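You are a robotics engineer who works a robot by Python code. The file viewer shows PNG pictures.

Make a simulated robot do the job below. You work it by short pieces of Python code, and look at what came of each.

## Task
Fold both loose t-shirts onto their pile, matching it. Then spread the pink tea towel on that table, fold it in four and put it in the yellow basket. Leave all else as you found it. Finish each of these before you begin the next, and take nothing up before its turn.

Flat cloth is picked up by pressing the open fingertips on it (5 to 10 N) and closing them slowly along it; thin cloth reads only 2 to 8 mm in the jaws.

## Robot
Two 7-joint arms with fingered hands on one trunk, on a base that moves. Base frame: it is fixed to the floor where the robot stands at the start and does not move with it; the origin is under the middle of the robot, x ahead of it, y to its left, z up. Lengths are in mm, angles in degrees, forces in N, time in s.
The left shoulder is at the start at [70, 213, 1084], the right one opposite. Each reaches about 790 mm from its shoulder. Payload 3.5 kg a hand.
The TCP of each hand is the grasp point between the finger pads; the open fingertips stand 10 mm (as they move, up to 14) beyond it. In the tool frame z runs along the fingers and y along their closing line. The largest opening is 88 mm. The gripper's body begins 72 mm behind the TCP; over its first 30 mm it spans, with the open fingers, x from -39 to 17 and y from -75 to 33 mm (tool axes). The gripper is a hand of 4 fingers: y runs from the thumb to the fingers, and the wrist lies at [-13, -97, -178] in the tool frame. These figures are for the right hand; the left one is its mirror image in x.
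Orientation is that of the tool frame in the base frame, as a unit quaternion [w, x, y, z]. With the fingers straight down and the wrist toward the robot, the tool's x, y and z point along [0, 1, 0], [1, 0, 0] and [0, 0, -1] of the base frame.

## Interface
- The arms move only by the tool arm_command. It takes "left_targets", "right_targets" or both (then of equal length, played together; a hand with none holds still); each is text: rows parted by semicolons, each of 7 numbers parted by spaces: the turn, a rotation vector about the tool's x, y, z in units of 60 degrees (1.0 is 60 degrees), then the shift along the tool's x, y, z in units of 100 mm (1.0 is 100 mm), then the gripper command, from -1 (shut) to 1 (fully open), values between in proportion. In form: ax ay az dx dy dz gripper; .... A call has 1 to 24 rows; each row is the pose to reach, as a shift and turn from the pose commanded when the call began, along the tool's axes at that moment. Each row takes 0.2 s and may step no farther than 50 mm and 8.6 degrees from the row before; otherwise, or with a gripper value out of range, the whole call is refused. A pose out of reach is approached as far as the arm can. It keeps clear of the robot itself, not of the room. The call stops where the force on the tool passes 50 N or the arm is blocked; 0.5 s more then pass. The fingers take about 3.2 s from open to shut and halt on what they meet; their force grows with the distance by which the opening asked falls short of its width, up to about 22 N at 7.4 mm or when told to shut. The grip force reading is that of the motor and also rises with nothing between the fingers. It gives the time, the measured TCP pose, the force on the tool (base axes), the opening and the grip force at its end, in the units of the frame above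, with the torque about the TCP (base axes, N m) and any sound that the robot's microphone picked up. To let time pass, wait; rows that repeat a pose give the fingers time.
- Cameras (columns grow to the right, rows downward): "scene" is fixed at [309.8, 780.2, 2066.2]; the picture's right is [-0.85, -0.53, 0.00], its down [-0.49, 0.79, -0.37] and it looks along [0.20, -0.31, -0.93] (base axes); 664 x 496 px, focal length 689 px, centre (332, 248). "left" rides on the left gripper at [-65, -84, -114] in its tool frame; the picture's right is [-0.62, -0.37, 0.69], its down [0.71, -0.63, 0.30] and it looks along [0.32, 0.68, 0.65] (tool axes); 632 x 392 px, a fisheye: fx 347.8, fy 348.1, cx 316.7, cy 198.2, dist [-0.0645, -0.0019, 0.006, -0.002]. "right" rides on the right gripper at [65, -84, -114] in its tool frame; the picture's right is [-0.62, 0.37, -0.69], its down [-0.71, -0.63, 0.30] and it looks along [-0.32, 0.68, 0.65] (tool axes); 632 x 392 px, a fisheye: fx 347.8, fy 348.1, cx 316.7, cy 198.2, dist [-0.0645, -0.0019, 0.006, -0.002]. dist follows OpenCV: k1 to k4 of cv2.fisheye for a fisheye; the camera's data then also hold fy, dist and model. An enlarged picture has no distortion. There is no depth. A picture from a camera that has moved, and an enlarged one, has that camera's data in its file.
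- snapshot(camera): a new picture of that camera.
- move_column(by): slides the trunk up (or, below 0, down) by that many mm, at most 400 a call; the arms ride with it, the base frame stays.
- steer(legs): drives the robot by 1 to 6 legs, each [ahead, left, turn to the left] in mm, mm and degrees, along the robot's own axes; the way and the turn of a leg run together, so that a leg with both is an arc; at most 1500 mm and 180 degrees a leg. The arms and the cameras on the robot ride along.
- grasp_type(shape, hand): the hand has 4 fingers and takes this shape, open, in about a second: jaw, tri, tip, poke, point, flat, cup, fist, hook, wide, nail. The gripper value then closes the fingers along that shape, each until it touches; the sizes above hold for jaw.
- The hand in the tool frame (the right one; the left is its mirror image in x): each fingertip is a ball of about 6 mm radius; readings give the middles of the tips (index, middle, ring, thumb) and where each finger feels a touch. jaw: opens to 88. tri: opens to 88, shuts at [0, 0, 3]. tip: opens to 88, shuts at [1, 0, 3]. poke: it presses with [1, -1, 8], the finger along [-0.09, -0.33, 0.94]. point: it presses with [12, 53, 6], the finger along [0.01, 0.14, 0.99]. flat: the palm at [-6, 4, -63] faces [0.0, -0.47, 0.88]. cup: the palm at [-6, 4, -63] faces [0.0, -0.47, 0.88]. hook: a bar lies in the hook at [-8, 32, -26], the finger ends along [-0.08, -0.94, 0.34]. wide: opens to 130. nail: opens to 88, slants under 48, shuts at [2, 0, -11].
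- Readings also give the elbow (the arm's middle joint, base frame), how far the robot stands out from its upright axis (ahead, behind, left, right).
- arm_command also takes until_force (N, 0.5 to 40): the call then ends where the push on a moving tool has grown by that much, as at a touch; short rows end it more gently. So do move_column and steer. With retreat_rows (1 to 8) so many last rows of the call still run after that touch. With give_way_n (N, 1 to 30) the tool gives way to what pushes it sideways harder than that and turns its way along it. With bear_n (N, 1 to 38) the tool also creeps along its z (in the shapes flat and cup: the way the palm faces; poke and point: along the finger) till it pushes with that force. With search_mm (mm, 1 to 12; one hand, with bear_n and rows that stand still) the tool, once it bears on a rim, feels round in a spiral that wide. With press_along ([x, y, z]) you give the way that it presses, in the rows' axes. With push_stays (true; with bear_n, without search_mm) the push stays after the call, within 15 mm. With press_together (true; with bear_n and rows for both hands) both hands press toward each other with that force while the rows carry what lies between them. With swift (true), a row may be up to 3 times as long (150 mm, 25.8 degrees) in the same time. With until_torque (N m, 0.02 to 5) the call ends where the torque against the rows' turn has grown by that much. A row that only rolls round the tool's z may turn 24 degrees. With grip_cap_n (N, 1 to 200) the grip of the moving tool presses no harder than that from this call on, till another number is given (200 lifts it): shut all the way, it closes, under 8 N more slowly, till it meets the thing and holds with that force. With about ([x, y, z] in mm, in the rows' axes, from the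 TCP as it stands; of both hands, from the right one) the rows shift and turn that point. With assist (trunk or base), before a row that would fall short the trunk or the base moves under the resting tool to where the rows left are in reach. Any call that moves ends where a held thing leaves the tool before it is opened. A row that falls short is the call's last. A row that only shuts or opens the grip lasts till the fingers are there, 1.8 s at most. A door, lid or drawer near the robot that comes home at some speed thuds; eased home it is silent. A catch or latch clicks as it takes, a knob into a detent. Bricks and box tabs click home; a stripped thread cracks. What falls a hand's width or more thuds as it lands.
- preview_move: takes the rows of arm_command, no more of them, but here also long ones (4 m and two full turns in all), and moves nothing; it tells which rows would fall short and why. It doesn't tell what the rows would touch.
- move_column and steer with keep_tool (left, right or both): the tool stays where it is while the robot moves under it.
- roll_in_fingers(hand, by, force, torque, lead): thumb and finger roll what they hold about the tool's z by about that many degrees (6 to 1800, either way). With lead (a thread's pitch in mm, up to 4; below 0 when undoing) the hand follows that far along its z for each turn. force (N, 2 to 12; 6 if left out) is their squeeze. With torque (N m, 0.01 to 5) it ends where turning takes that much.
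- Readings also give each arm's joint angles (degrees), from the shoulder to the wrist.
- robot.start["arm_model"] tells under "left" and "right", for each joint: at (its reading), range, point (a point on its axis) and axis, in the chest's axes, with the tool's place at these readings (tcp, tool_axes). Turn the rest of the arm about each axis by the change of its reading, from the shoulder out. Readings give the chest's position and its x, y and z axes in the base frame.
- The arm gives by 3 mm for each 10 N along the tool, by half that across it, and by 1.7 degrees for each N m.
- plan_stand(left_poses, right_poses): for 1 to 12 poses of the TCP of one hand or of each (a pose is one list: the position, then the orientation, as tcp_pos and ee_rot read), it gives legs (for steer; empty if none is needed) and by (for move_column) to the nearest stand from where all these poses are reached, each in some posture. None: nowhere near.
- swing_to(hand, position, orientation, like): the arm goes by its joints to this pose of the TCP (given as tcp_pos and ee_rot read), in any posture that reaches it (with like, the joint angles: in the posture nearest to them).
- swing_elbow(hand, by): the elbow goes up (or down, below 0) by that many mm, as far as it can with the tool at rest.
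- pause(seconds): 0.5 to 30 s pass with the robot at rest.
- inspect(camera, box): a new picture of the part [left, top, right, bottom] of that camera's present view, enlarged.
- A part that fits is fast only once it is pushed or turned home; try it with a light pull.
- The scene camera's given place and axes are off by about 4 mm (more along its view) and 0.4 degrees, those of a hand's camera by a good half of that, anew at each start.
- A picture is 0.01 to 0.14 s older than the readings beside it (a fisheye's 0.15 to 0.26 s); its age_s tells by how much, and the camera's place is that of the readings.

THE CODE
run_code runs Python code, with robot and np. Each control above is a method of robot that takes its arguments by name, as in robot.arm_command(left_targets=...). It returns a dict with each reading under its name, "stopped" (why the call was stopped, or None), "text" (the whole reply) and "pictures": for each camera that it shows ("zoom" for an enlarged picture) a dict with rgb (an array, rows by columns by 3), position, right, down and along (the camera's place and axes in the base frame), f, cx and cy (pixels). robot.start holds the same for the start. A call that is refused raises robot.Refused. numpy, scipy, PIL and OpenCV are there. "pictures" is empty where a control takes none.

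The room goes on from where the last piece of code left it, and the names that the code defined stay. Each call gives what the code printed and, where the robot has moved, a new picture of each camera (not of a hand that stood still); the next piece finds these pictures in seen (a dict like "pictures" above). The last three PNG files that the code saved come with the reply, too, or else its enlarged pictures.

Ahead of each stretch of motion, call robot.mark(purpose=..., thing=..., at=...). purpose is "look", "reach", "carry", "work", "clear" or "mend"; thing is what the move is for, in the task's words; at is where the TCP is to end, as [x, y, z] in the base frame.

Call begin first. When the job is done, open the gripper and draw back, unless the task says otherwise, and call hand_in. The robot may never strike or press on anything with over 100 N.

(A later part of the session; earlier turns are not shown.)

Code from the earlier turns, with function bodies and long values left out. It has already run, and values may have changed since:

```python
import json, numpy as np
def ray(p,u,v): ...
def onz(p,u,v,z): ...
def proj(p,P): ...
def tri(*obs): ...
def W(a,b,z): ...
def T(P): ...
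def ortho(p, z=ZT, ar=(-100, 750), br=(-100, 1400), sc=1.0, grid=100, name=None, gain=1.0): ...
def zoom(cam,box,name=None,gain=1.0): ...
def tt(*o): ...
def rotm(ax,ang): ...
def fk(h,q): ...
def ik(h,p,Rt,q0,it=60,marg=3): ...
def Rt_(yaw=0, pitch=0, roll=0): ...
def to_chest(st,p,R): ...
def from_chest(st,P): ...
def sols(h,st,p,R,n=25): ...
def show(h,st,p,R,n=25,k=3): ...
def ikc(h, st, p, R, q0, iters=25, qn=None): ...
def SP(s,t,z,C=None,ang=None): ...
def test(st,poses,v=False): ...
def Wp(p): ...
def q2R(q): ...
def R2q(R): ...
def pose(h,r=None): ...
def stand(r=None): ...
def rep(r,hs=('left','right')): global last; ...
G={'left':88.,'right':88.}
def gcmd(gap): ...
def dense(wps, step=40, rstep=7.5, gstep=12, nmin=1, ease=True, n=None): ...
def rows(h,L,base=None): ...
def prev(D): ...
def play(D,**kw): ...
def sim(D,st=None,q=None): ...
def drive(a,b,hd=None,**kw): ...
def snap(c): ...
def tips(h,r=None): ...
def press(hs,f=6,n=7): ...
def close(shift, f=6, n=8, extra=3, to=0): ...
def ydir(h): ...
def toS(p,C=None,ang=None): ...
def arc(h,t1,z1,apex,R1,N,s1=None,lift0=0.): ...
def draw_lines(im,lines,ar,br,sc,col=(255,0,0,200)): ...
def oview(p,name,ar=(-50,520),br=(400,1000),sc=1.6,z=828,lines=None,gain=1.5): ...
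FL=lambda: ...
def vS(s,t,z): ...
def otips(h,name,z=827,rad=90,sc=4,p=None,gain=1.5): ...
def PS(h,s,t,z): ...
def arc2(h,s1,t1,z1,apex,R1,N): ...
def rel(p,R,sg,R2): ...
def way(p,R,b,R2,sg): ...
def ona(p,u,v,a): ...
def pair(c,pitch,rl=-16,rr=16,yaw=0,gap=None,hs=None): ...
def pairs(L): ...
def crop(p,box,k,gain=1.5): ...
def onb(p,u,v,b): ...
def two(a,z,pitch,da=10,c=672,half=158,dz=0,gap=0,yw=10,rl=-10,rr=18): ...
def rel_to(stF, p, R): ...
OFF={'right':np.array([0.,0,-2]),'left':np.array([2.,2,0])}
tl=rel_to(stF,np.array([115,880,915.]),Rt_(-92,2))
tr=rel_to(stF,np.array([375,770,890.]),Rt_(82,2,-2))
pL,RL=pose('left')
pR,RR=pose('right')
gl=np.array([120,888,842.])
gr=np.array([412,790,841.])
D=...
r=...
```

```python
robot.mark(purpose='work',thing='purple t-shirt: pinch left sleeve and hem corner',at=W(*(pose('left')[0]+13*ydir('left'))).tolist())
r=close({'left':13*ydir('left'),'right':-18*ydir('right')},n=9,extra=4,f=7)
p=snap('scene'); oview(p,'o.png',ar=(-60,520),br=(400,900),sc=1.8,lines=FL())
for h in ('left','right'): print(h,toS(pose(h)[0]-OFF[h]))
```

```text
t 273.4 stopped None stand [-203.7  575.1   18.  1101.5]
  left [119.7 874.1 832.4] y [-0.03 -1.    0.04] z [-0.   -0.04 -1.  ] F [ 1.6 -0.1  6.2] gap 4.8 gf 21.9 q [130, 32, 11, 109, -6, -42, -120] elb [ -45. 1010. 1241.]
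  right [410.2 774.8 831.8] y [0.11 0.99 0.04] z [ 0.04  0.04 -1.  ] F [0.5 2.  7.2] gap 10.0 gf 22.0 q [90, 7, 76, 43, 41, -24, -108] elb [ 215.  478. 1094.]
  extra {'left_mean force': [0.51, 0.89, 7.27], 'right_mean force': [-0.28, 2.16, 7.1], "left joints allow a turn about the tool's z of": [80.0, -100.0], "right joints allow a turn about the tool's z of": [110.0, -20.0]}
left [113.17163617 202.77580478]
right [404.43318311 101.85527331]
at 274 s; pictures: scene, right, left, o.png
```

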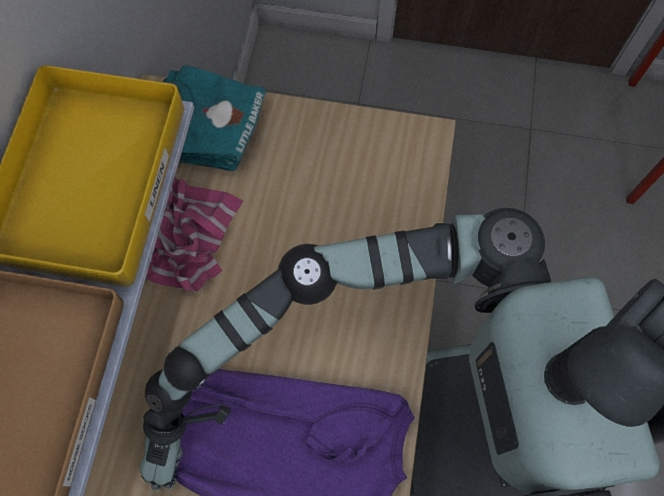

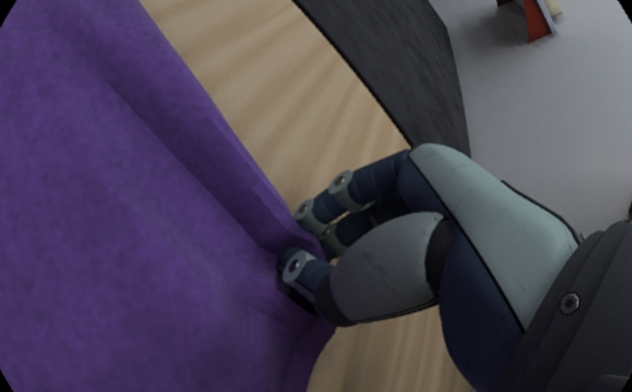

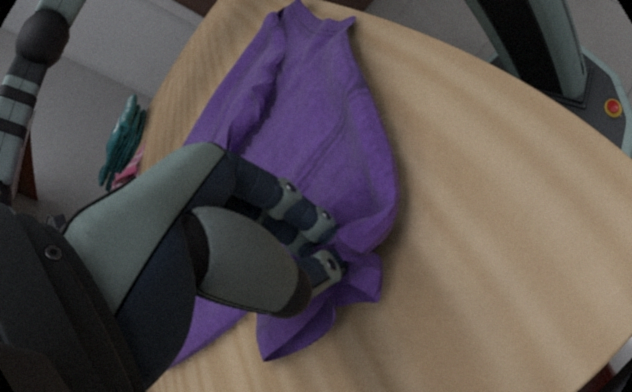

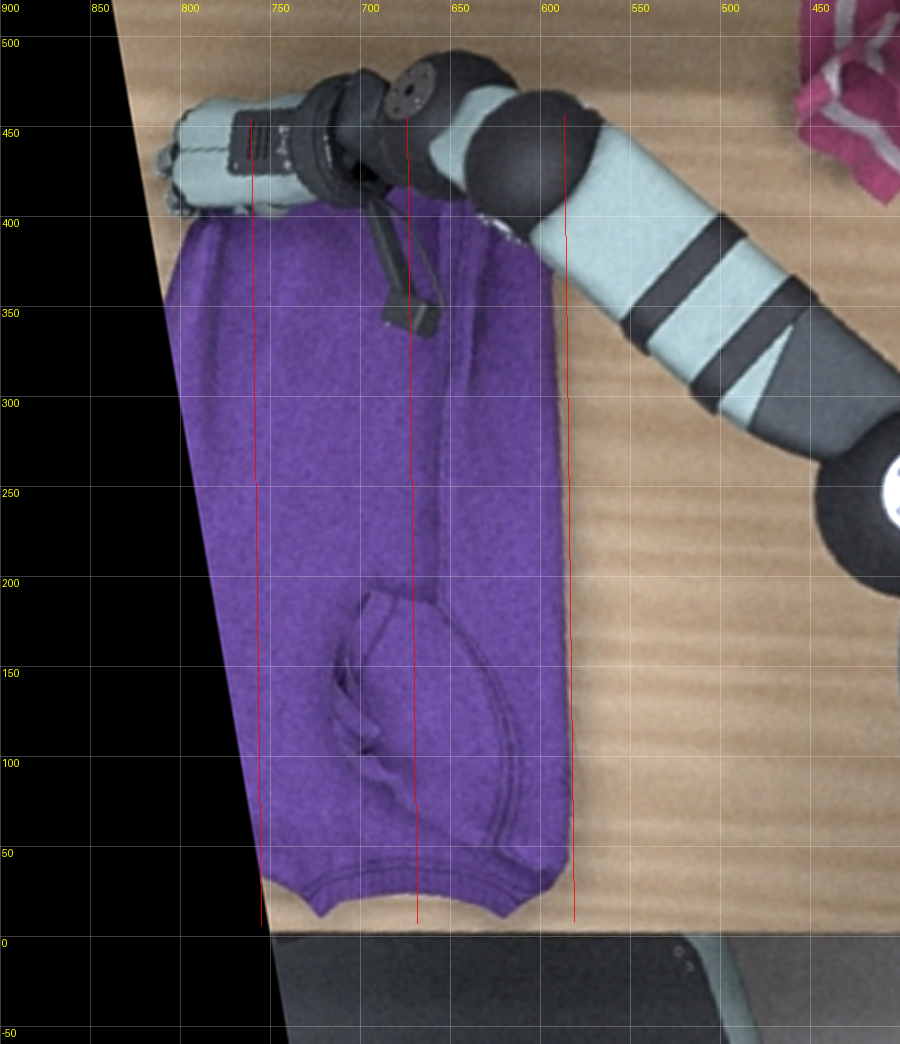

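```python
SC=np.array([8.,671.]); sang=1.6
for h in ('left','right'): print(h,toS(pose(h)[0]-OFF[h]))
D={'left':arc('left',-20,853,82,Rt_(-86,-22),16),'right':arc('right',66,851,22,Rt_(89,22,-2),16)}
r=prev(D)
if 'every row is in reach' in r['text']:
    robot.mark(purpose='work',thing='purple t-shirt: fold its left side in',at=W(*D['left'][-1][0]).tolist())
    play(D)
    p=snap('scene'); oview(p,'o.png',ar=(-60,520),br=(400,900),sc=1.8,lines=FL())
    oview(snap('left'),'l.png',ar=(-40,500),br=(550,900),sc=1.8,lines=FL(),z=833)
    oview(snap('right'),'r.png',ar=(-20,520),br=(550,900),sc=1.8,lines=FL(),z=833)
```

```text
left [115.25936334 198.00225732]
right [404.89978725  92.51923863]
preview N 16 : every row is in reach
left fingertips at the last pose, as now bent (base frame): [[364.0, 633.0, 845.0], [379.0, 638.0, 843.0], [388.0, 649.0, 849.0], [370.0, 640.0, 851.0]]
right fingertips at the last pose, as now bent (base frame): [[587.0, 840.0, 846.0], [603.0, 844.0, 847.0], [617.0, 845.0, 848.0], [596.0, 830.0, 846.0]]
t 281.8 stopped None stand [-203.7  575.2   18.  1101.9]
  left [125.  657.5 849.4] y [ 0.06 -0.92 -0.38] z [-0.03  0.37 -0.93] F [ 0.3 -0.1  0.1] gap 0.9 gf 22.5 q [136, -9, 41, 117, 8, -18, -72] elb [  23.  807. 1295.]
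  right [410.7 747.1 844.8] y [0.02 0.93 0.37] z [ 0.04  0.37 -0.93] F [ 0.  -0.4  0.3] gap 9.9 gf 21.6 q [82, 25, 85, 60, 27, -28, -113] elb [ 223.  387. 1062.]
  extra {"left joints allow a turn about the tool's z of": [40.0, -40.0], "right joints allow a turn about the tool's z of": [150.0, -30.0]}
at 283 s; pictures: scene, right, left, o.png, l.png, r.png
```

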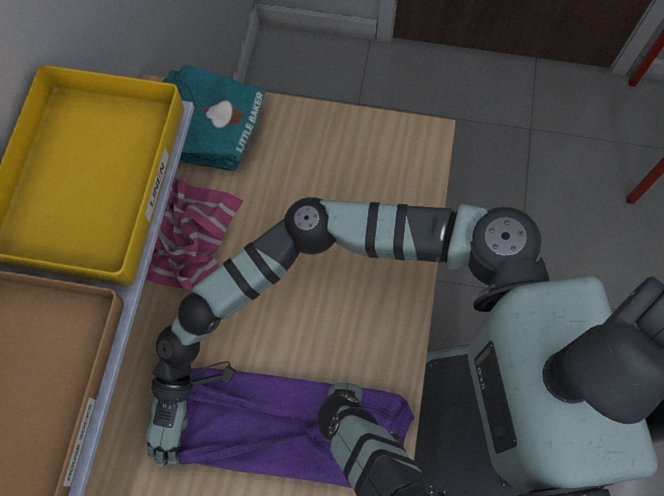

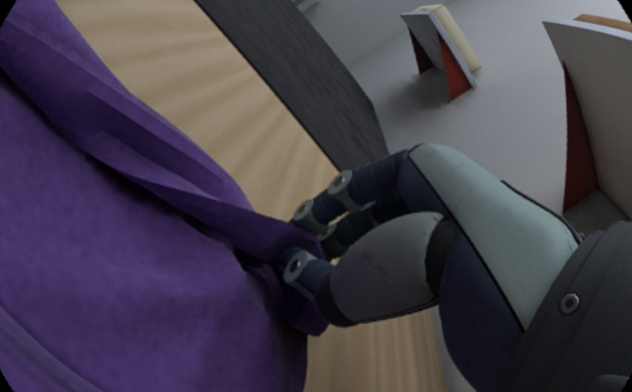

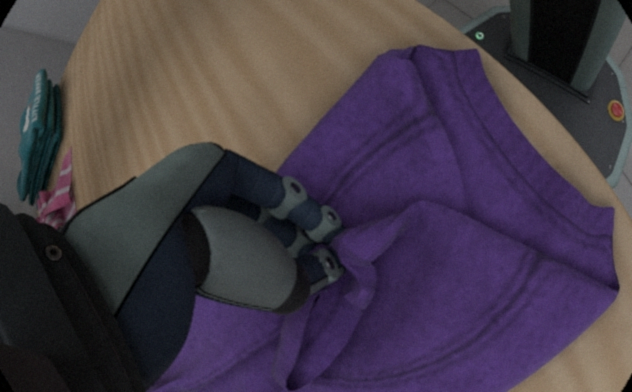

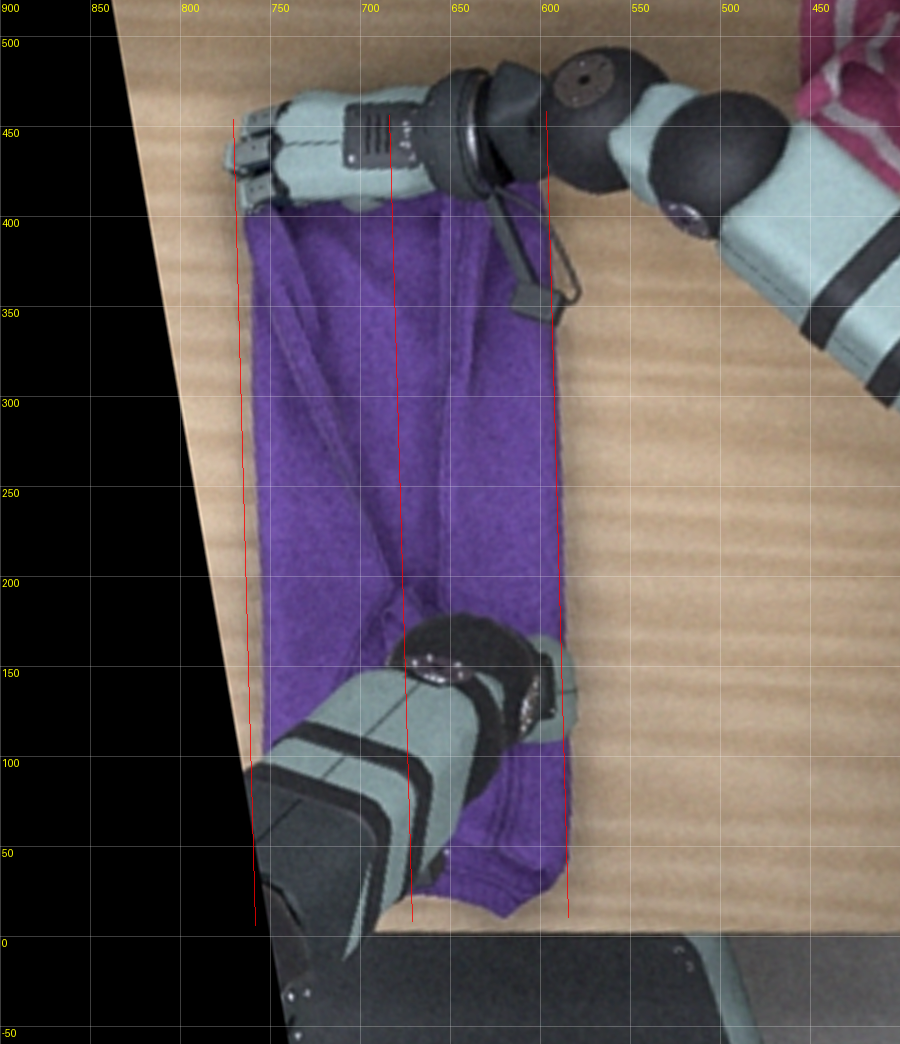

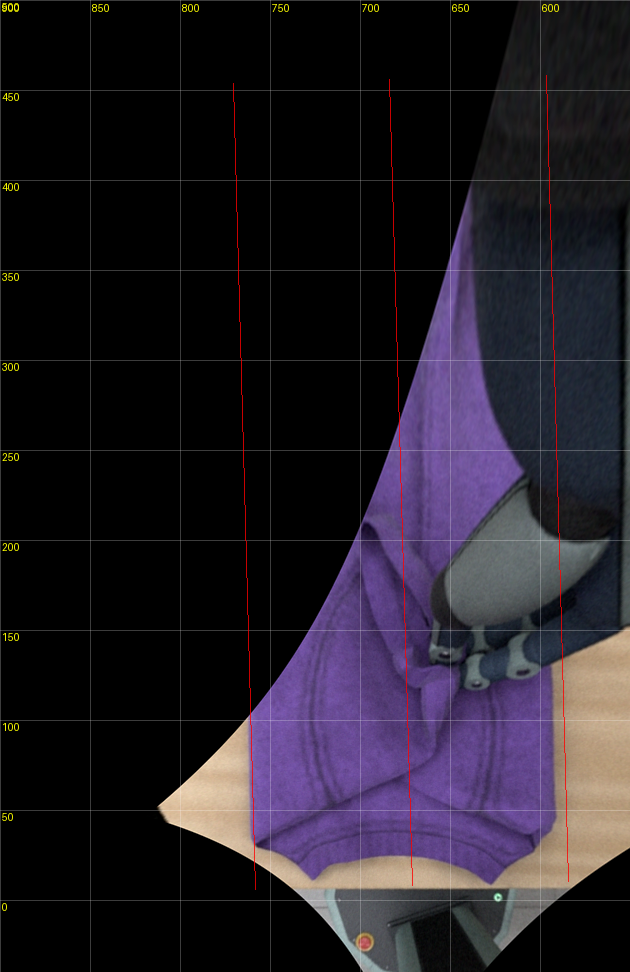

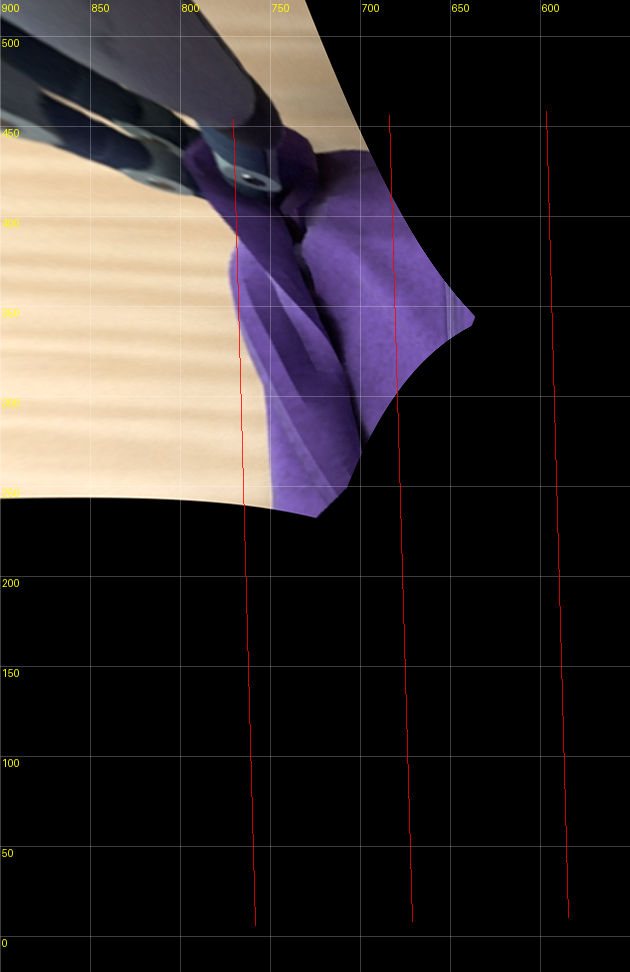

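```python
stF=(-280,671,1.0,1102)
tl=rel_to(stF,np.array([56,745,905.]),Rt_(-14,3,-8)); tr=rel_to(stF,np.array([58,597,905.]),Rt_(15,3,8))
print(tl[0],tr[0])
pL,RL=pose('left'); pR,RR=pose('right')
D=dense({'left':[(pL+[0,-6,4],RL,18),(pL+[0,-16,11],RL,36),(pL+[0,-18,55],Rt_(-80,-12),36),(np.array([115,700,925.]),Rt_(-52,-4,-3),36),(np.array([103,745,915.]),Rt_(-22,2,-6),36),(tl[0],tl[1],36)],
         'right':[(pR+[0,-12,2],RR,20),(pR+[0,-26,6],RR,36),(pR+[-10,-48,40],Rt_(86,18,-2),36),(np.array([320,625,915.]),Rt_(68,8,2),36),(np.array([220,590,915.]),Rt_(48,3,6),36),(tr[0],tr[1],36)]},step=36,gstep=7)
r=prev(D); sim(D)
for cz in (1102,1140,1183):
    print(cz,test((-280,671,1,cz),{'left':[(np.array([50,738,838.]),Rt_(-14,3,-8)),(np.array([220,742,985.]),Rt_(-14,3,-8)),(np.array([400,746,858.]),Rt_(-14,8,-8))],'right':[(np.array([50,606,838.]),Rt_(14,3,8)),(np.array([220,610,985.]),Rt_(14,3,8)),(np.array([400,614,858.]),Rt_(14,8,8))]}))
```

```text
[ 95.84456186 744.44047225 904.9       ] [141.1511671  603.53159559 904.9       ]
preview N 19 : left hand would fall short: row 15, 16, 17, 18, 19 (row 15: joint 4 at its end (1 is at the shoulder); short by 8.0 mm and 8.0 degrees; the last pose is in reach with the trunk moved by 150.0 mm; with assist the robot looks for a place from which the rows are in reach)
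right hand would fall short: row 16, 17, 18, 19 (row 16: joint 4 at its end (1 is at the shoulder); short by 4.0 mm and 1.0 degrees; the last pose is in reach with the trunk moved by 150.0 mm; with assist the robot looks for a place from which the rows are in reach)
left fingertips at the last pose, as now bent (base frame): [[315.0, 705.0, 904.0], [311.0, 722.0, 900.0], [298.0, 729.0, 902.0], [306.0, 712.0, 906.0]]
right fingertips at the last pose, as now bent (base frame): [[404.0, 609.0, 904.0], [417.0, 597.0, 902.0], [426.0, 587.0, 902.0], [403.0, 596.0, 907.0]]
left 0 [125. 657. 850.] [133.  -6.  43. 115.  14. -18. -75.] elb [  27.  821. 1285.] wr [ 136.  681. 1051.] e 0 m 17
left 4 [125. 645. 857.] [122.   2.  59. 113.  35. -17. -80.] elb [  45.  862. 1248.] wr [ 136.  669. 1058.] e 0 m 25
left 8 [122. 658. 918.] [122.  22.  68. 124.  37. -11. -67.] elb [   3.  952. 1246.] wr [ 110.  728. 1108.] e 0 m 20
left 12 [109. 728. 922.] [117.  44.  74. 140.  47.   6. -47.] elb [ -62. 1037. 1201.] wr [  50.  805. 1100.] e 0 m 4
left 16 [ 98. 745. 909.] [ 94.  39. 101. 141.  81.  19. -12.] elb [ -20. 1027. 1127.] wr [  43.  794. 1087.] e 33 m 3
left 18 [ 96. 744. 905.] [104.  31.  89. 141.  81.  20.   7.] elb [1.000e+00 1.000e+03 1.169e+03] wr [  41.  773. 1085.] e 40 m 3
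right 0 [411. 746. 845.] [  83.   23.   83.   56.   25.  -30. -112.] elb [ 221.  393. 1064.] wr [415. 590. 975.] e 0 m 46
right 4 [411. 728. 849.] [  85.   27.   78.   60.   20.  -31. -108.] elb [ 221.  375. 1074.] wr [415. 572. 979.] e 0 m 50
right 8 [374. 667. 903.] [ 98.  42.  75.  89.  30. -15. -93.] elb [ 206.  298. 1129.] wr [ 358.  530. 1053.] e 0 m 54
right 12 [274. 603. 915.] [109.  56.  73. 123.  43.   8. -62.] elb [ 169.  231. 1157.] wr [ 235.  492. 1081.] e 0 m 21
right 16 [171. 594. 910.] [ 93.  45. 102. 141.  81.  20. -15.] elb [ 201.  282. 1118.] wr [ 141.  517. 1086.] e 26 m 3
right 18 [141. 604. 905.] [104.  33.  89. 141.  81.  19.   6.] elb [ 211.  340. 1167.] wr [ 117.  551. 1086.] e 43 m 3
1102 -34
1140 -18
1183 5
at 287 s; pictures: scene
```

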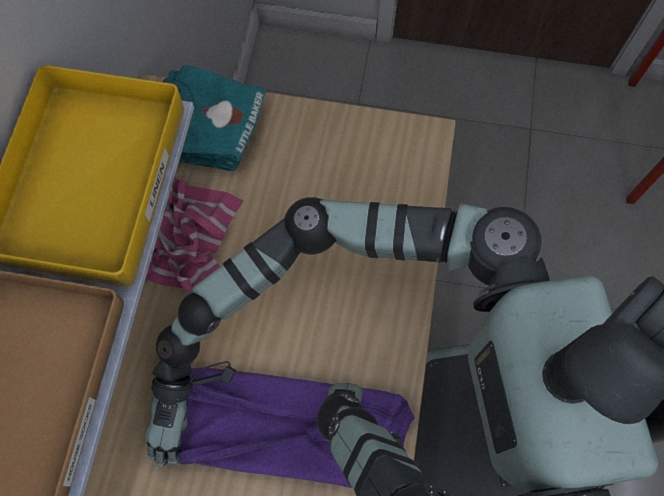

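```python
tl=rel_to(stF,np.array([135,750,895.]),Rt_(-14,3,-8)); tr=rel_to(stF,np.array([137,592,895.]),Rt_(15,3,8))
print(tl[0],tr[0])
D=dense({'left':[(pL+[0,-6,4],RL,18),(pL+[0,-16,11],RL,36),(pL+[0,-18,55],Rt_(-80,-12),36),(np.array([130,710,918.]),Rt_(-54,-4,-3),36),(np.array([152,765,905.]),Rt_(-22,2,-6),36),(tl[0],tl[1],36)],
         'right':[(pR+[0,-12,2],RR,20),(pR+[0,-26,6],RR,36),(pR+[-10,-48,40],Rt_(86,18,-2),36),(np.array([335,635,910.]),Rt_(68,8,2),36),(np.array([260,610,905.]),Rt_(48,3,6),36),(tr[0],tr[1],36)]},step=36,gstep=7)
r=prev(D); sim(D)
```

```text
[169.90642193 772.3840025  894.9       ] [218.14508844 621.91463335 894.9       ]
preview N 19 : every row is in reach
left fingertips at the last pose, as now bent (base frame): [[373.0, 759.0, 894.0], [369.0, 776.0, 891.0], [356.0, 784.0, 893.0], [364.0, 766.0, 896.0]]
right fingertips at the last pose, as now bent (base frame): [[468.0, 655.0, 894.0], [481.0, 644.0, 892.0], [490.0, 634.0, 892.0], [467.0, 642.0, 897.0]]
left 0 [125. 657. 850.] [133.  -6.  43. 115.  14. -18. -75.] elb [  27.  821. 1285.] wr [ 136.  681. 1051.] e 0 m 17
left 4 [125. 645. 857.] [122.   2.  59. 113.  35. -17. -80.] elb [  45.  862. 1248.] wr [ 136.  669. 1058.] e 0 m 25
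left 8 [126. 663. 914.] [122.  22.  67. 124.  36. -11. -69.] elb [   2.  956. 1242.] wr [ 114.  735. 1103.] e 0 m 20
left 12 [139. 744. 913.] [119.  43.  65. 133.  40.   4. -55.] elb [ -63. 1035. 1208.] wr [  80.  822. 1091.] e 0 m 11
left 16 [163. 771. 899.] [115.  42.  67. 136.  51.  25. -23.] elb [ -52. 1033. 1195.] wr [  63.  818. 1069.] e 0 m 8
left 18 [170. 772. 895.] [117.  36.  66. 136.  56.  29.  -8.] elb [ -32. 1013. 1207.] wr [  62.  804. 1064.] e 0 m 8
right 0 [411. 746. 845.] [  83.   23.   83.   56.   25.  -30. -112.] elb [ 221.  393. 1064.] wr [415. 590. 975.] e 0 m 46
right 4 [411. 728. 849.] [  85.   27.   78.   60.   20.  -31. -108.] elb [ 221.  375. 1074.] wr [415. 572. 979.] e 0 m 50
right 8 [375. 668. 901.] [ 98.  41.  75.  88.  30. -14. -93.] elb [ 207.  300. 1129.] wr [ 359.  532. 1051.] e 0 m 54
right 12 [295. 618. 908.] [108.  52.  72. 117.  42.   7. -64.] elb [ 181.  249. 1156.] wr [ 257.  508. 1074.] e 0 m 27
right 16 [232. 614. 900.] [114.  46.  68. 134.  53.  25. -24.] elb [ 186.  275. 1184.] wr [ 171.  521. 1069.] e 0 m 10
right 18 [218. 622. 895.] [116.  39.  66. 137.  57.  30.  -8.] elb [ 193.  307. 1201.] wr [ 148.  534. 1064.] e 0 m 7
at 288 s; pictures: scene
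```

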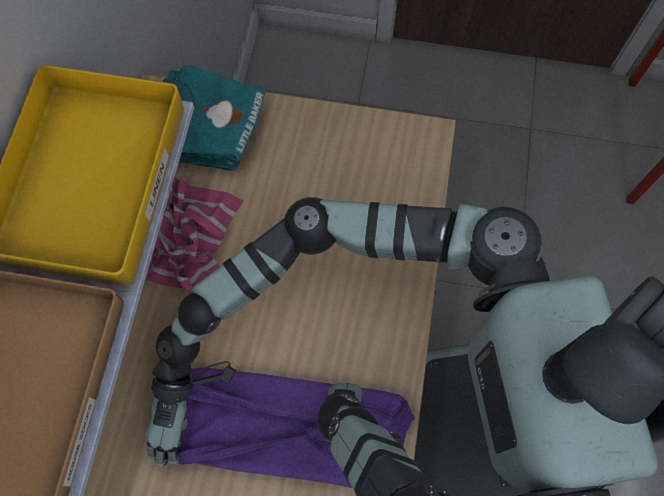

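```python
robot.mark(purpose='clear',thing='purple t-shirt: let go of the left flap',at=W(*tl[0]).tolist())
r=play(D)
if not r['stopped']:
    robot.mark(purpose='reach',thing='purple t-shirt: shoulders for the half fold',at=W(135,750,895).tolist())
    drive(-280,671,1.0)
    rep(robot.move_column(by=85,keep_tool='both'))
    p=snap('scene'); oview(p,'o.png',ar=(-60,520),br=(400,900),sc=1.8,lines=FL())
    oview(snap('left'),'l.png',ar=(-40,500),br=(520,900),sc=1.8,lines=FL(),z=833)
    oview(snap('right'),'r.png',ar=(-40,500),br=(520,900),sc=1.8,lines=FL(),z=833)
```

```text
t 292.3 stopped None stand [-203.7  575.2   18.  1101.4]
  left [169.2 772.2 896.2] y [1.   0.05 0.06] z [ 0.06 -0.13 -0.99] F [0.2 0.2 0.5] gap 35.4 gf 0.1 q [143, 14, 31, 138, 20, 28, -1] elb [ -36.  912. 1320.]
  right [218.9 621.4 896.1] y [0.85 0.53 0.05] z [-0.03  0.15 -0.99] F [0.  0.  0.1] gap 33.8 gf 0.0 q [103, 42, 84, 139, 72, 31, -8] elb [ 206.  299. 1151.]
  extra {"left joints allow a turn about the tool's z of": [190.0, -220.0], "right joints allow a turn about the tool's z of": [220.0, -190.0]}
t 294.2 stopped None stand [-281.4  674.9    1.2 1101.5]
  left [134.8 753.5 896.2] y [ 0.97 -0.24  0.06] z [ 0.02 -0.14 -0.99] F [0.1 0.4 0.3] gap 35.4 gf 0.0 q [143, 14, 31, 138, 20, 28, -1] elb [ -21.  948. 1320.]
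  right [137.6 593.8 895.4] y [0.96 0.26 0.05] z [ 0.01  0.15 -0.99] F [ 0.2 -0.2 -0.1] gap 33.8 gf 0.0 q [102, 42, 84, 138, 72, 31, -8] elb [  31.  289. 1150.]
t 296.1 stopped None stand [-281.4  674.9    1.2 1185.4]
  left [135.1 753.7 896. ] y [ 0.97 -0.24  0.06] z [ 0.02 -0.14 -0.99] F [-0.1  0.4  0.2] gap 35.4 gf 0.0 q [125, 11, 27, 133, 15, 42, -9] elb [  40.  938. 1333.]
  right [137.4 593.9 894.9] y [0.96 0.26 0.05] z [ 0.01  0.15 -0.99] F [-0.3 -0.1 -0.2] gap 33.8 gf 0.1 q [87, 44, 78, 133, 58, 46, -26] elb [  29.  282. 1168.]
at 296 s; pictures: scene, right, left, o.png, l.png, r.png
```

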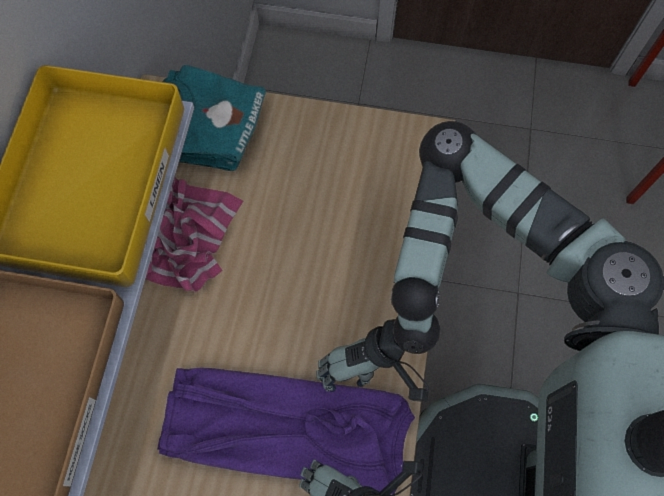

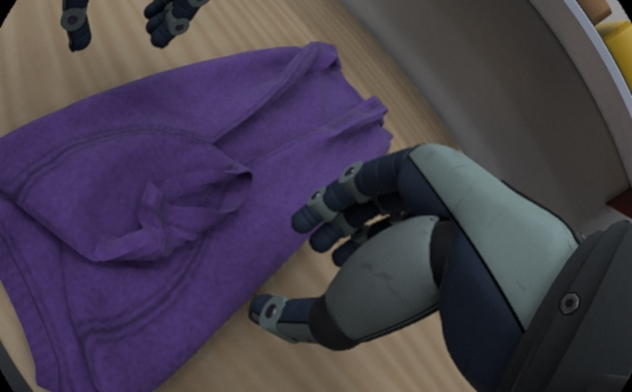

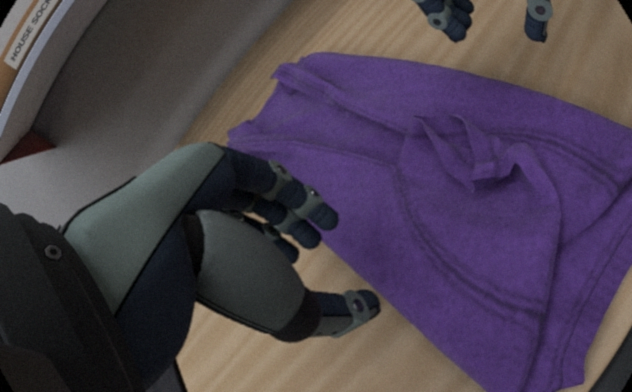

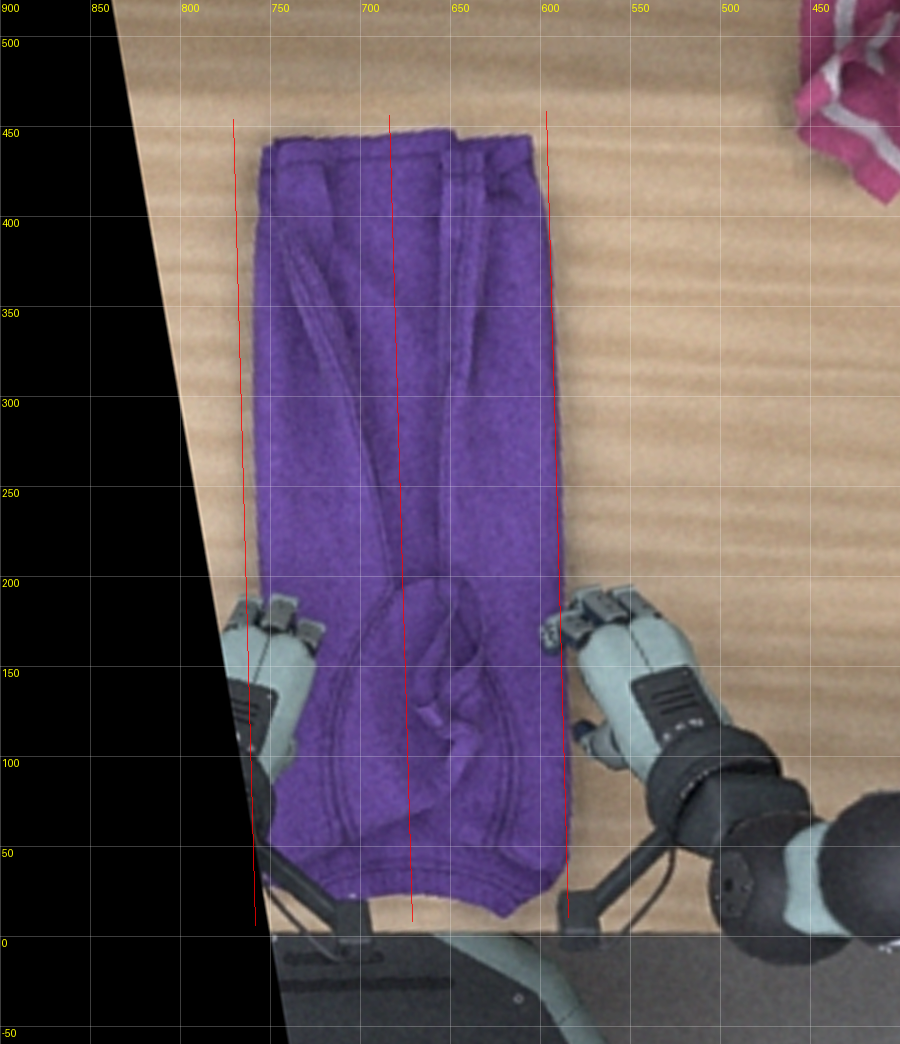

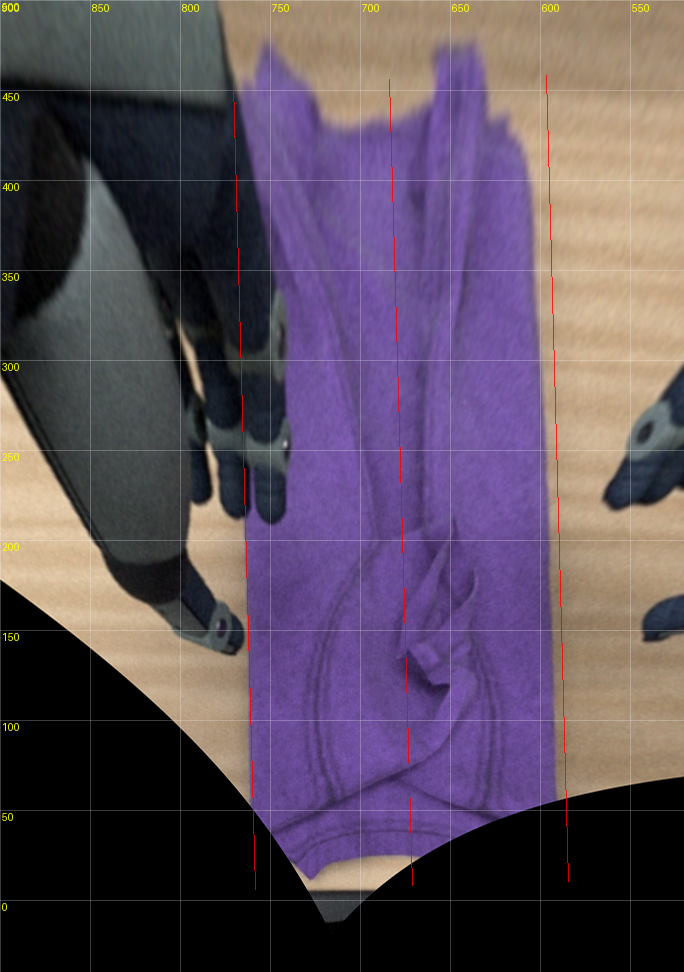

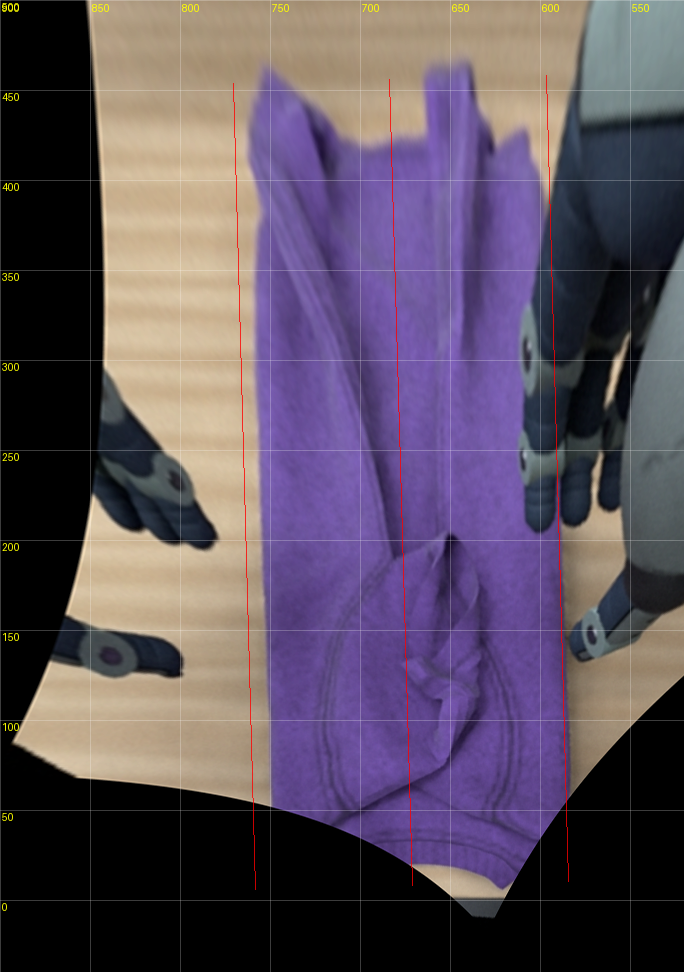

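```python
SC=np.array([8.,668.]); sang=1.3; OFF['left']=np.array([2.,5.,0.])
gl=PS('left',43,65,846); gr=PS('right',44,-65,848)
RL_=Rt_(-14+sang,3,-8); RR_=Rt_(14+sang,3,8)
D=dense({'left':[(gl+[12,2,26],RL_,36),(gl,RL_,36)],'right':[(gr+[12,-2,26],RR_,36),(gr,RR_,36)]},step=25)
r=prev(D)
if 'every row is in reach' in r['text']:
    robot.mark(purpose='reach',thing='purple t-shirt: shoulders for the half fold',at=W(*gl).tolist())
    play(D)
    r=press(['left','right'],f=7,n=6)
    otips('left','l.png',z=830); otips('right','r.png',z=830)
    print(tips('left').round(),tips('right').round())
```

```text
preview N 5 : every row is in reach
left fingertips at the last pose, as now bent (base frame): [[293.0, 684.0, 845.0], [291.0, 698.0, 843.0], [288.0, 712.0, 844.0], [244.0, 681.0, 842.0]]
right fingertips at the last pose, as now bent (base frame): [[338.0, 582.0, 846.0], [346.0, 571.0, 844.0], [356.0, 560.0, 845.0], [302.0, 548.0, 842.0]]
t 298.1 stopped None stand [-281.4  674.9    1.2 1186.9]
  left [ 51.  737.6 846.1] y [ 0.98 -0.22  0.05] z [ 0.02 -0.15 -0.99] F [0.  0.3 0.3] gap 35.4 gf 0.0 q [113, -11, 30, 140, 38, 63, 31] elb [  63.  823. 1276.]
  right [ 54.3 603.5 845.9] y [0.96 0.26 0.05] z [ 0.02  0.14 -0.99] F [ 0.  -0.4  0. ] gap 33.8 gf 0.1 q [82, 33, 66, 141, 64, 67, -5] elb [  55.  328. 1137.]
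  extra {"left joints allow a turn about the tool's z of": [0.0, 0.0], "right joints allow a turn about the tool's z of": [0.0, 0.0]}
t 299.7 stopped None stand [-281.4  674.9    1.2 1187. ]
  left [ 50.9 735.7 834.6] y [ 0.97 -0.22  0.05] z [ 0.02 -0.15 -0.99] F [0.3 0.4 1.2] gap 35.4 gf 0.1 q [110, -12, 29, 138, 38, 64, 31] elb [  66.  820. 1264.]
  right [ 54.  605.7 832. ] y [0.96 0.26 0.06] z [ 0.02  0.15 -0.99] F [ 0.1 -0.7  2.1] gap 34.0 gf 0.1 q [79, 38, 63, 139, 46, 68, -26] elb [  39.  307. 1126.]
  extra {'left_mean force': [0.12, 0.28, 0.52], 'right_mean force': [-0.08, 0.08, 0.17], "left joints allow a turn about the tool's z of": [0.0, 0.0], "right joints allow a turn about the tool's z of": [0.0, 0.0]}
[[ 74. 726. 833.]
 [ 77. 739. 833.]
 [ 79. 754. 832.]
 [ 27. 741. 831.]] [[ 76. 618. 831.]
 [ 79. 603. 829.]
 [ 82. 590. 830.]
 [ 30. 599. 828.]]
at 300 s; pictures: scene, right, left, l.png, r.png
```

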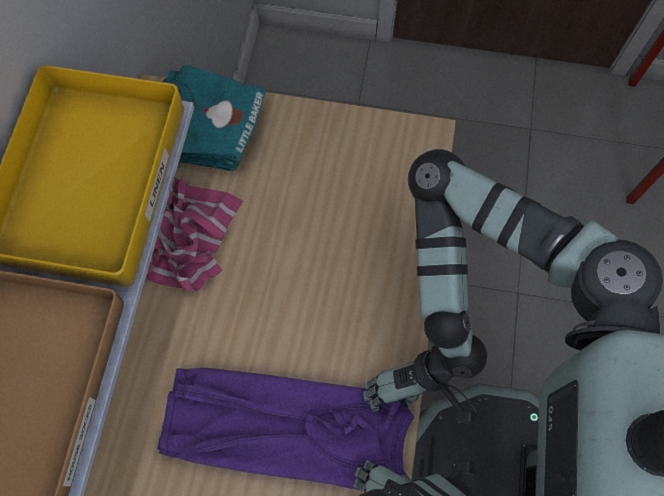

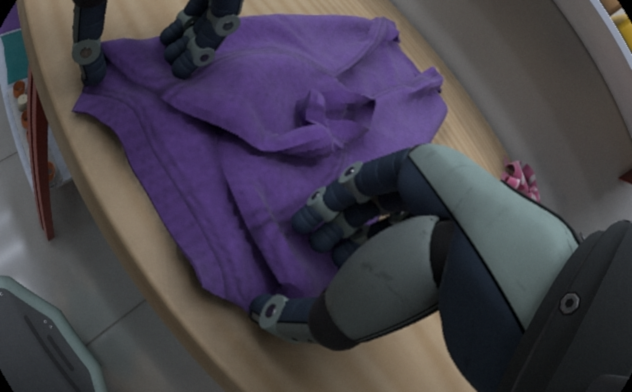

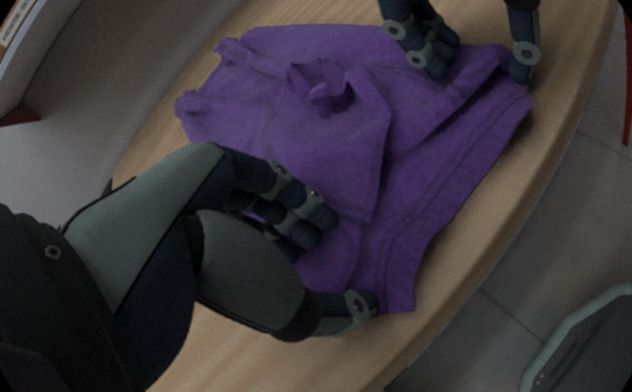

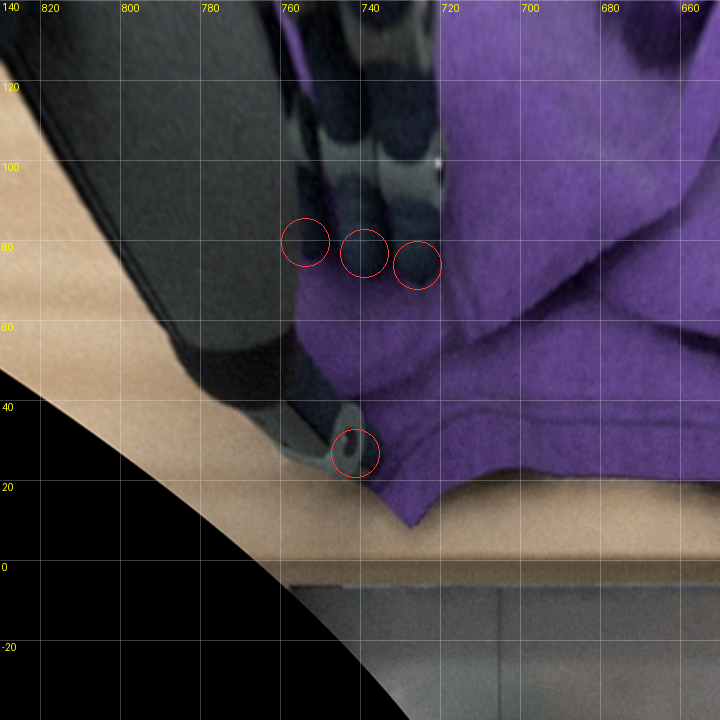

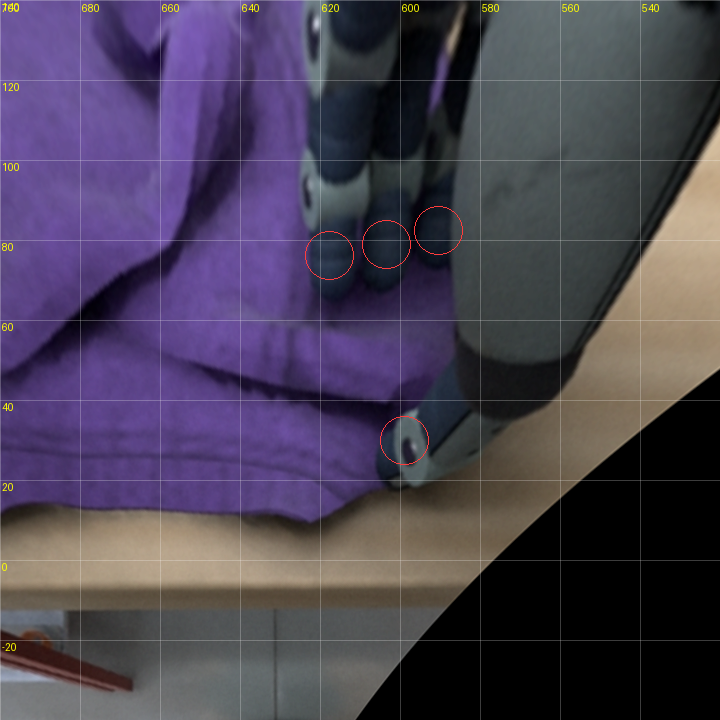

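```python
def close2(shift,f=7,n=9,extra=4,pre=3,to=0):
    D={}
    for h,s in shift.items():
        p,R=pose(h); g0=G[h]
        D[h]=[(p,R,g0)]*pre+[(p+np.asarray(s)*min(1,(i+1)/n),R,g0+(to-g0)*min(1,(i+1)/n)) for i in range(n+extra)]
    return play(D,bear_n=f)
robot.mark(purpose='work',thing='purple t-shirt: pinch both shoulders',at=W(*(pose('left')[0]+13*ydir('left'))).tolist())
r=close2({'left':13*ydir('left'),'right':13*ydir('right')},pre=4)
p=snap('scene'); oview(p,'o.png',ar=(-60,520),br=(400,900),sc=1.8,lines=FL())
for h in ('left','right'): print(h,toS(pose(h)[0]-OFF[h]))
```

```text
t 303.3 stopped None stand [-281.4  674.9    1.2 1187.1]
  left [ 64.6 732.  833.4] y [ 0.97 -0.22  0.06] z [ 0.02 -0.15 -0.99] F [ 1.1 -0.5  7.2] gap 4.4 gf 22.2 q [112, -9, 26, 136, 28, 62, 20] elb [  67.  832. 1270.]
  right [ 66.9 608.9 831.9] y [0.96 0.27 0.06] z [ 0.02  0.15 -0.99] F [-0.5  0.1  7.1] gap 7.7 gf 22.4 q [80, 38, 62, 137, 39, 66, -32] elb [  39.  305. 1132.]
  extra {'left_mean force': [1.21, -0.03, 6.67], 'right_mean force': [-0.66, -0.05, 7.77], "left joints allow a turn about the tool's z of": [0.0, 0.0], "right joints allow a turn about the tool's z of": [0.0, 0.0]}
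left [55.95451423 57.74022885]
right [ 57.53912846 -60.41996123]
at 304 s; pictures: scene, right, left, o.png
```

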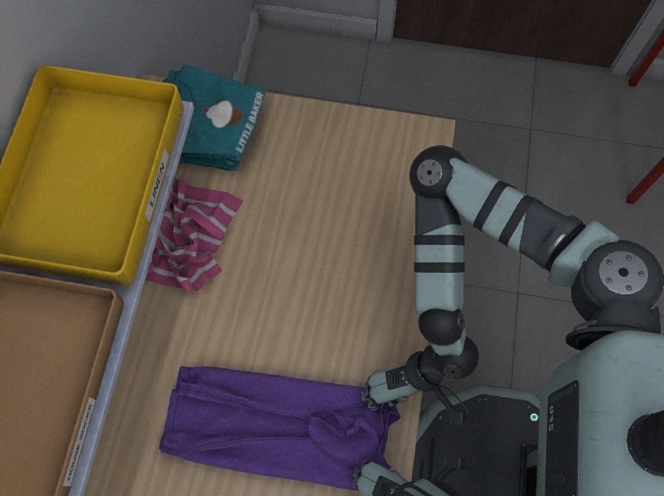

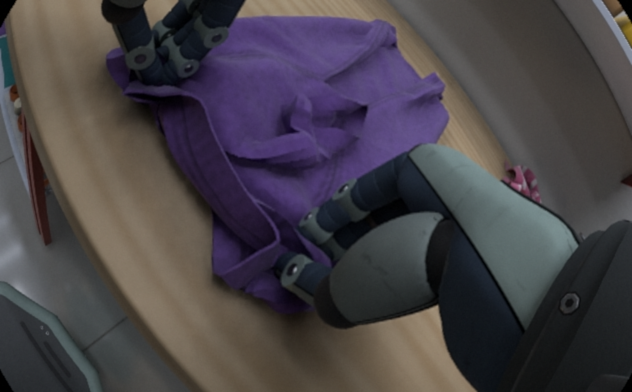

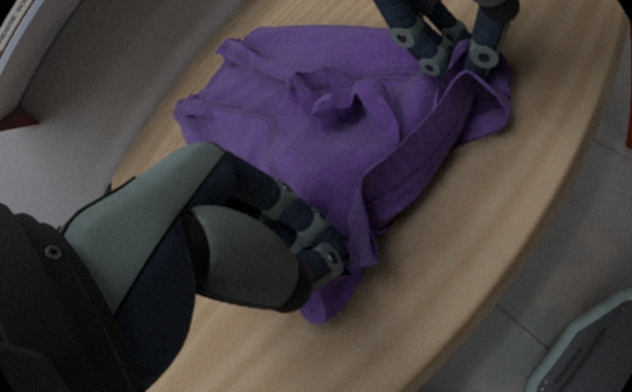

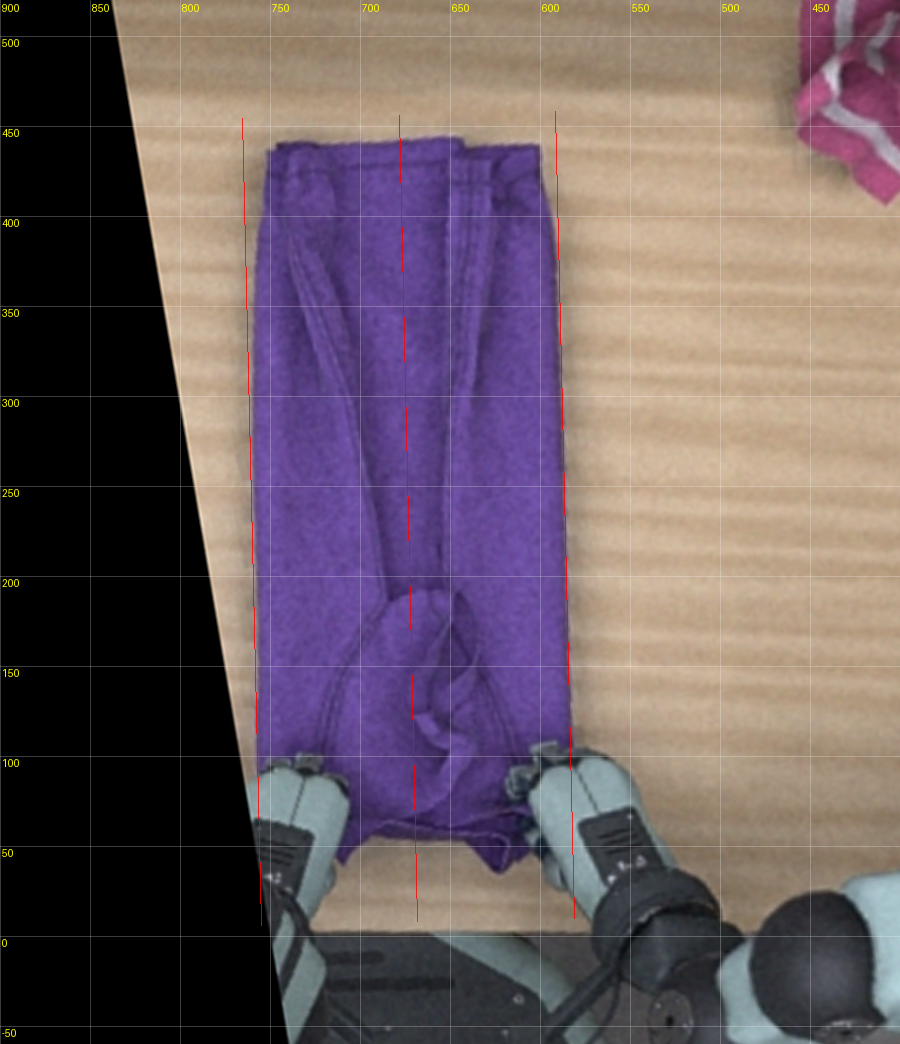

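```python
SC=np.array([8.,669.5]); sang=0.8
D={'left':arc2('left',378,60,858,135,Rt_(-14+sang,6,-8),20),'right':arc2('right',379,-61,860,135,Rt_(14+sang,6,8),20)}
r=prev(D)
if 'every row is in reach' in r['text']:
    robot.mark(purpose='work',thing='purple t-shirt: fold it in half',at=W(*D['left'][-1][0]).tolist())
    play(D)
    p=snap('scene'); oview(p,'o.png',ar=(100,520),br=(500,850),sc=2.2,lines=FL(),z=838)
    oview(snap('left'),'l.png',ar=(150,520),br=(520,850),sc=2,lines=FL(),z=833)
    oview(snap('right'),'r.png',ar=(150,520),br=(520,850),sc=2,lines=FL(),z=833)
```

```text
preview N 20 : every row is in reach
left fingertips at the last pose, as now bent (base frame): [[588.0, 816.0, 852.0], [581.0, 827.0, 852.0], [578.0, 839.0, 851.0], [579.0, 816.0, 855.0]]
right fingertips at the last pose, as now bent (base frame): [[634.0, 709.0, 853.0], [639.0, 697.0, 852.0], [645.0, 684.0, 852.0], [624.0, 698.0, 854.0]]
t 308.6 stopped None stand [-281.4  674.9    1.2 1185.4]
  left [387.2 741.1 853.3] y [ 0.97 -0.22  0.1 ] z [ 0.06 -0.16 -0.99] F [-0.2  0.1  1. ] gap 4.2 gf 22.3 q [102, 2, 23, 65, 4, 3, -18] elb [  82.  890. 1220.]
  right [387.4 614.1 854.1] y [0.96 0.25 0.1 ] z [ 0.06  0.16 -0.99] F [-0.3  0.   0.1] gap 6.6 gf 21.6 q [84, 21, 73, 64, 30, 13, -60] elb [  80.  390. 1149.]
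  extra {"left joints allow a turn about the tool's z of": [50.0, -60.0], "right joints allow a turn about the tool's z of": [60.0, -50.0]}
at 309 s; pictures: scene, right, left, o.png, l.png, r.png
```

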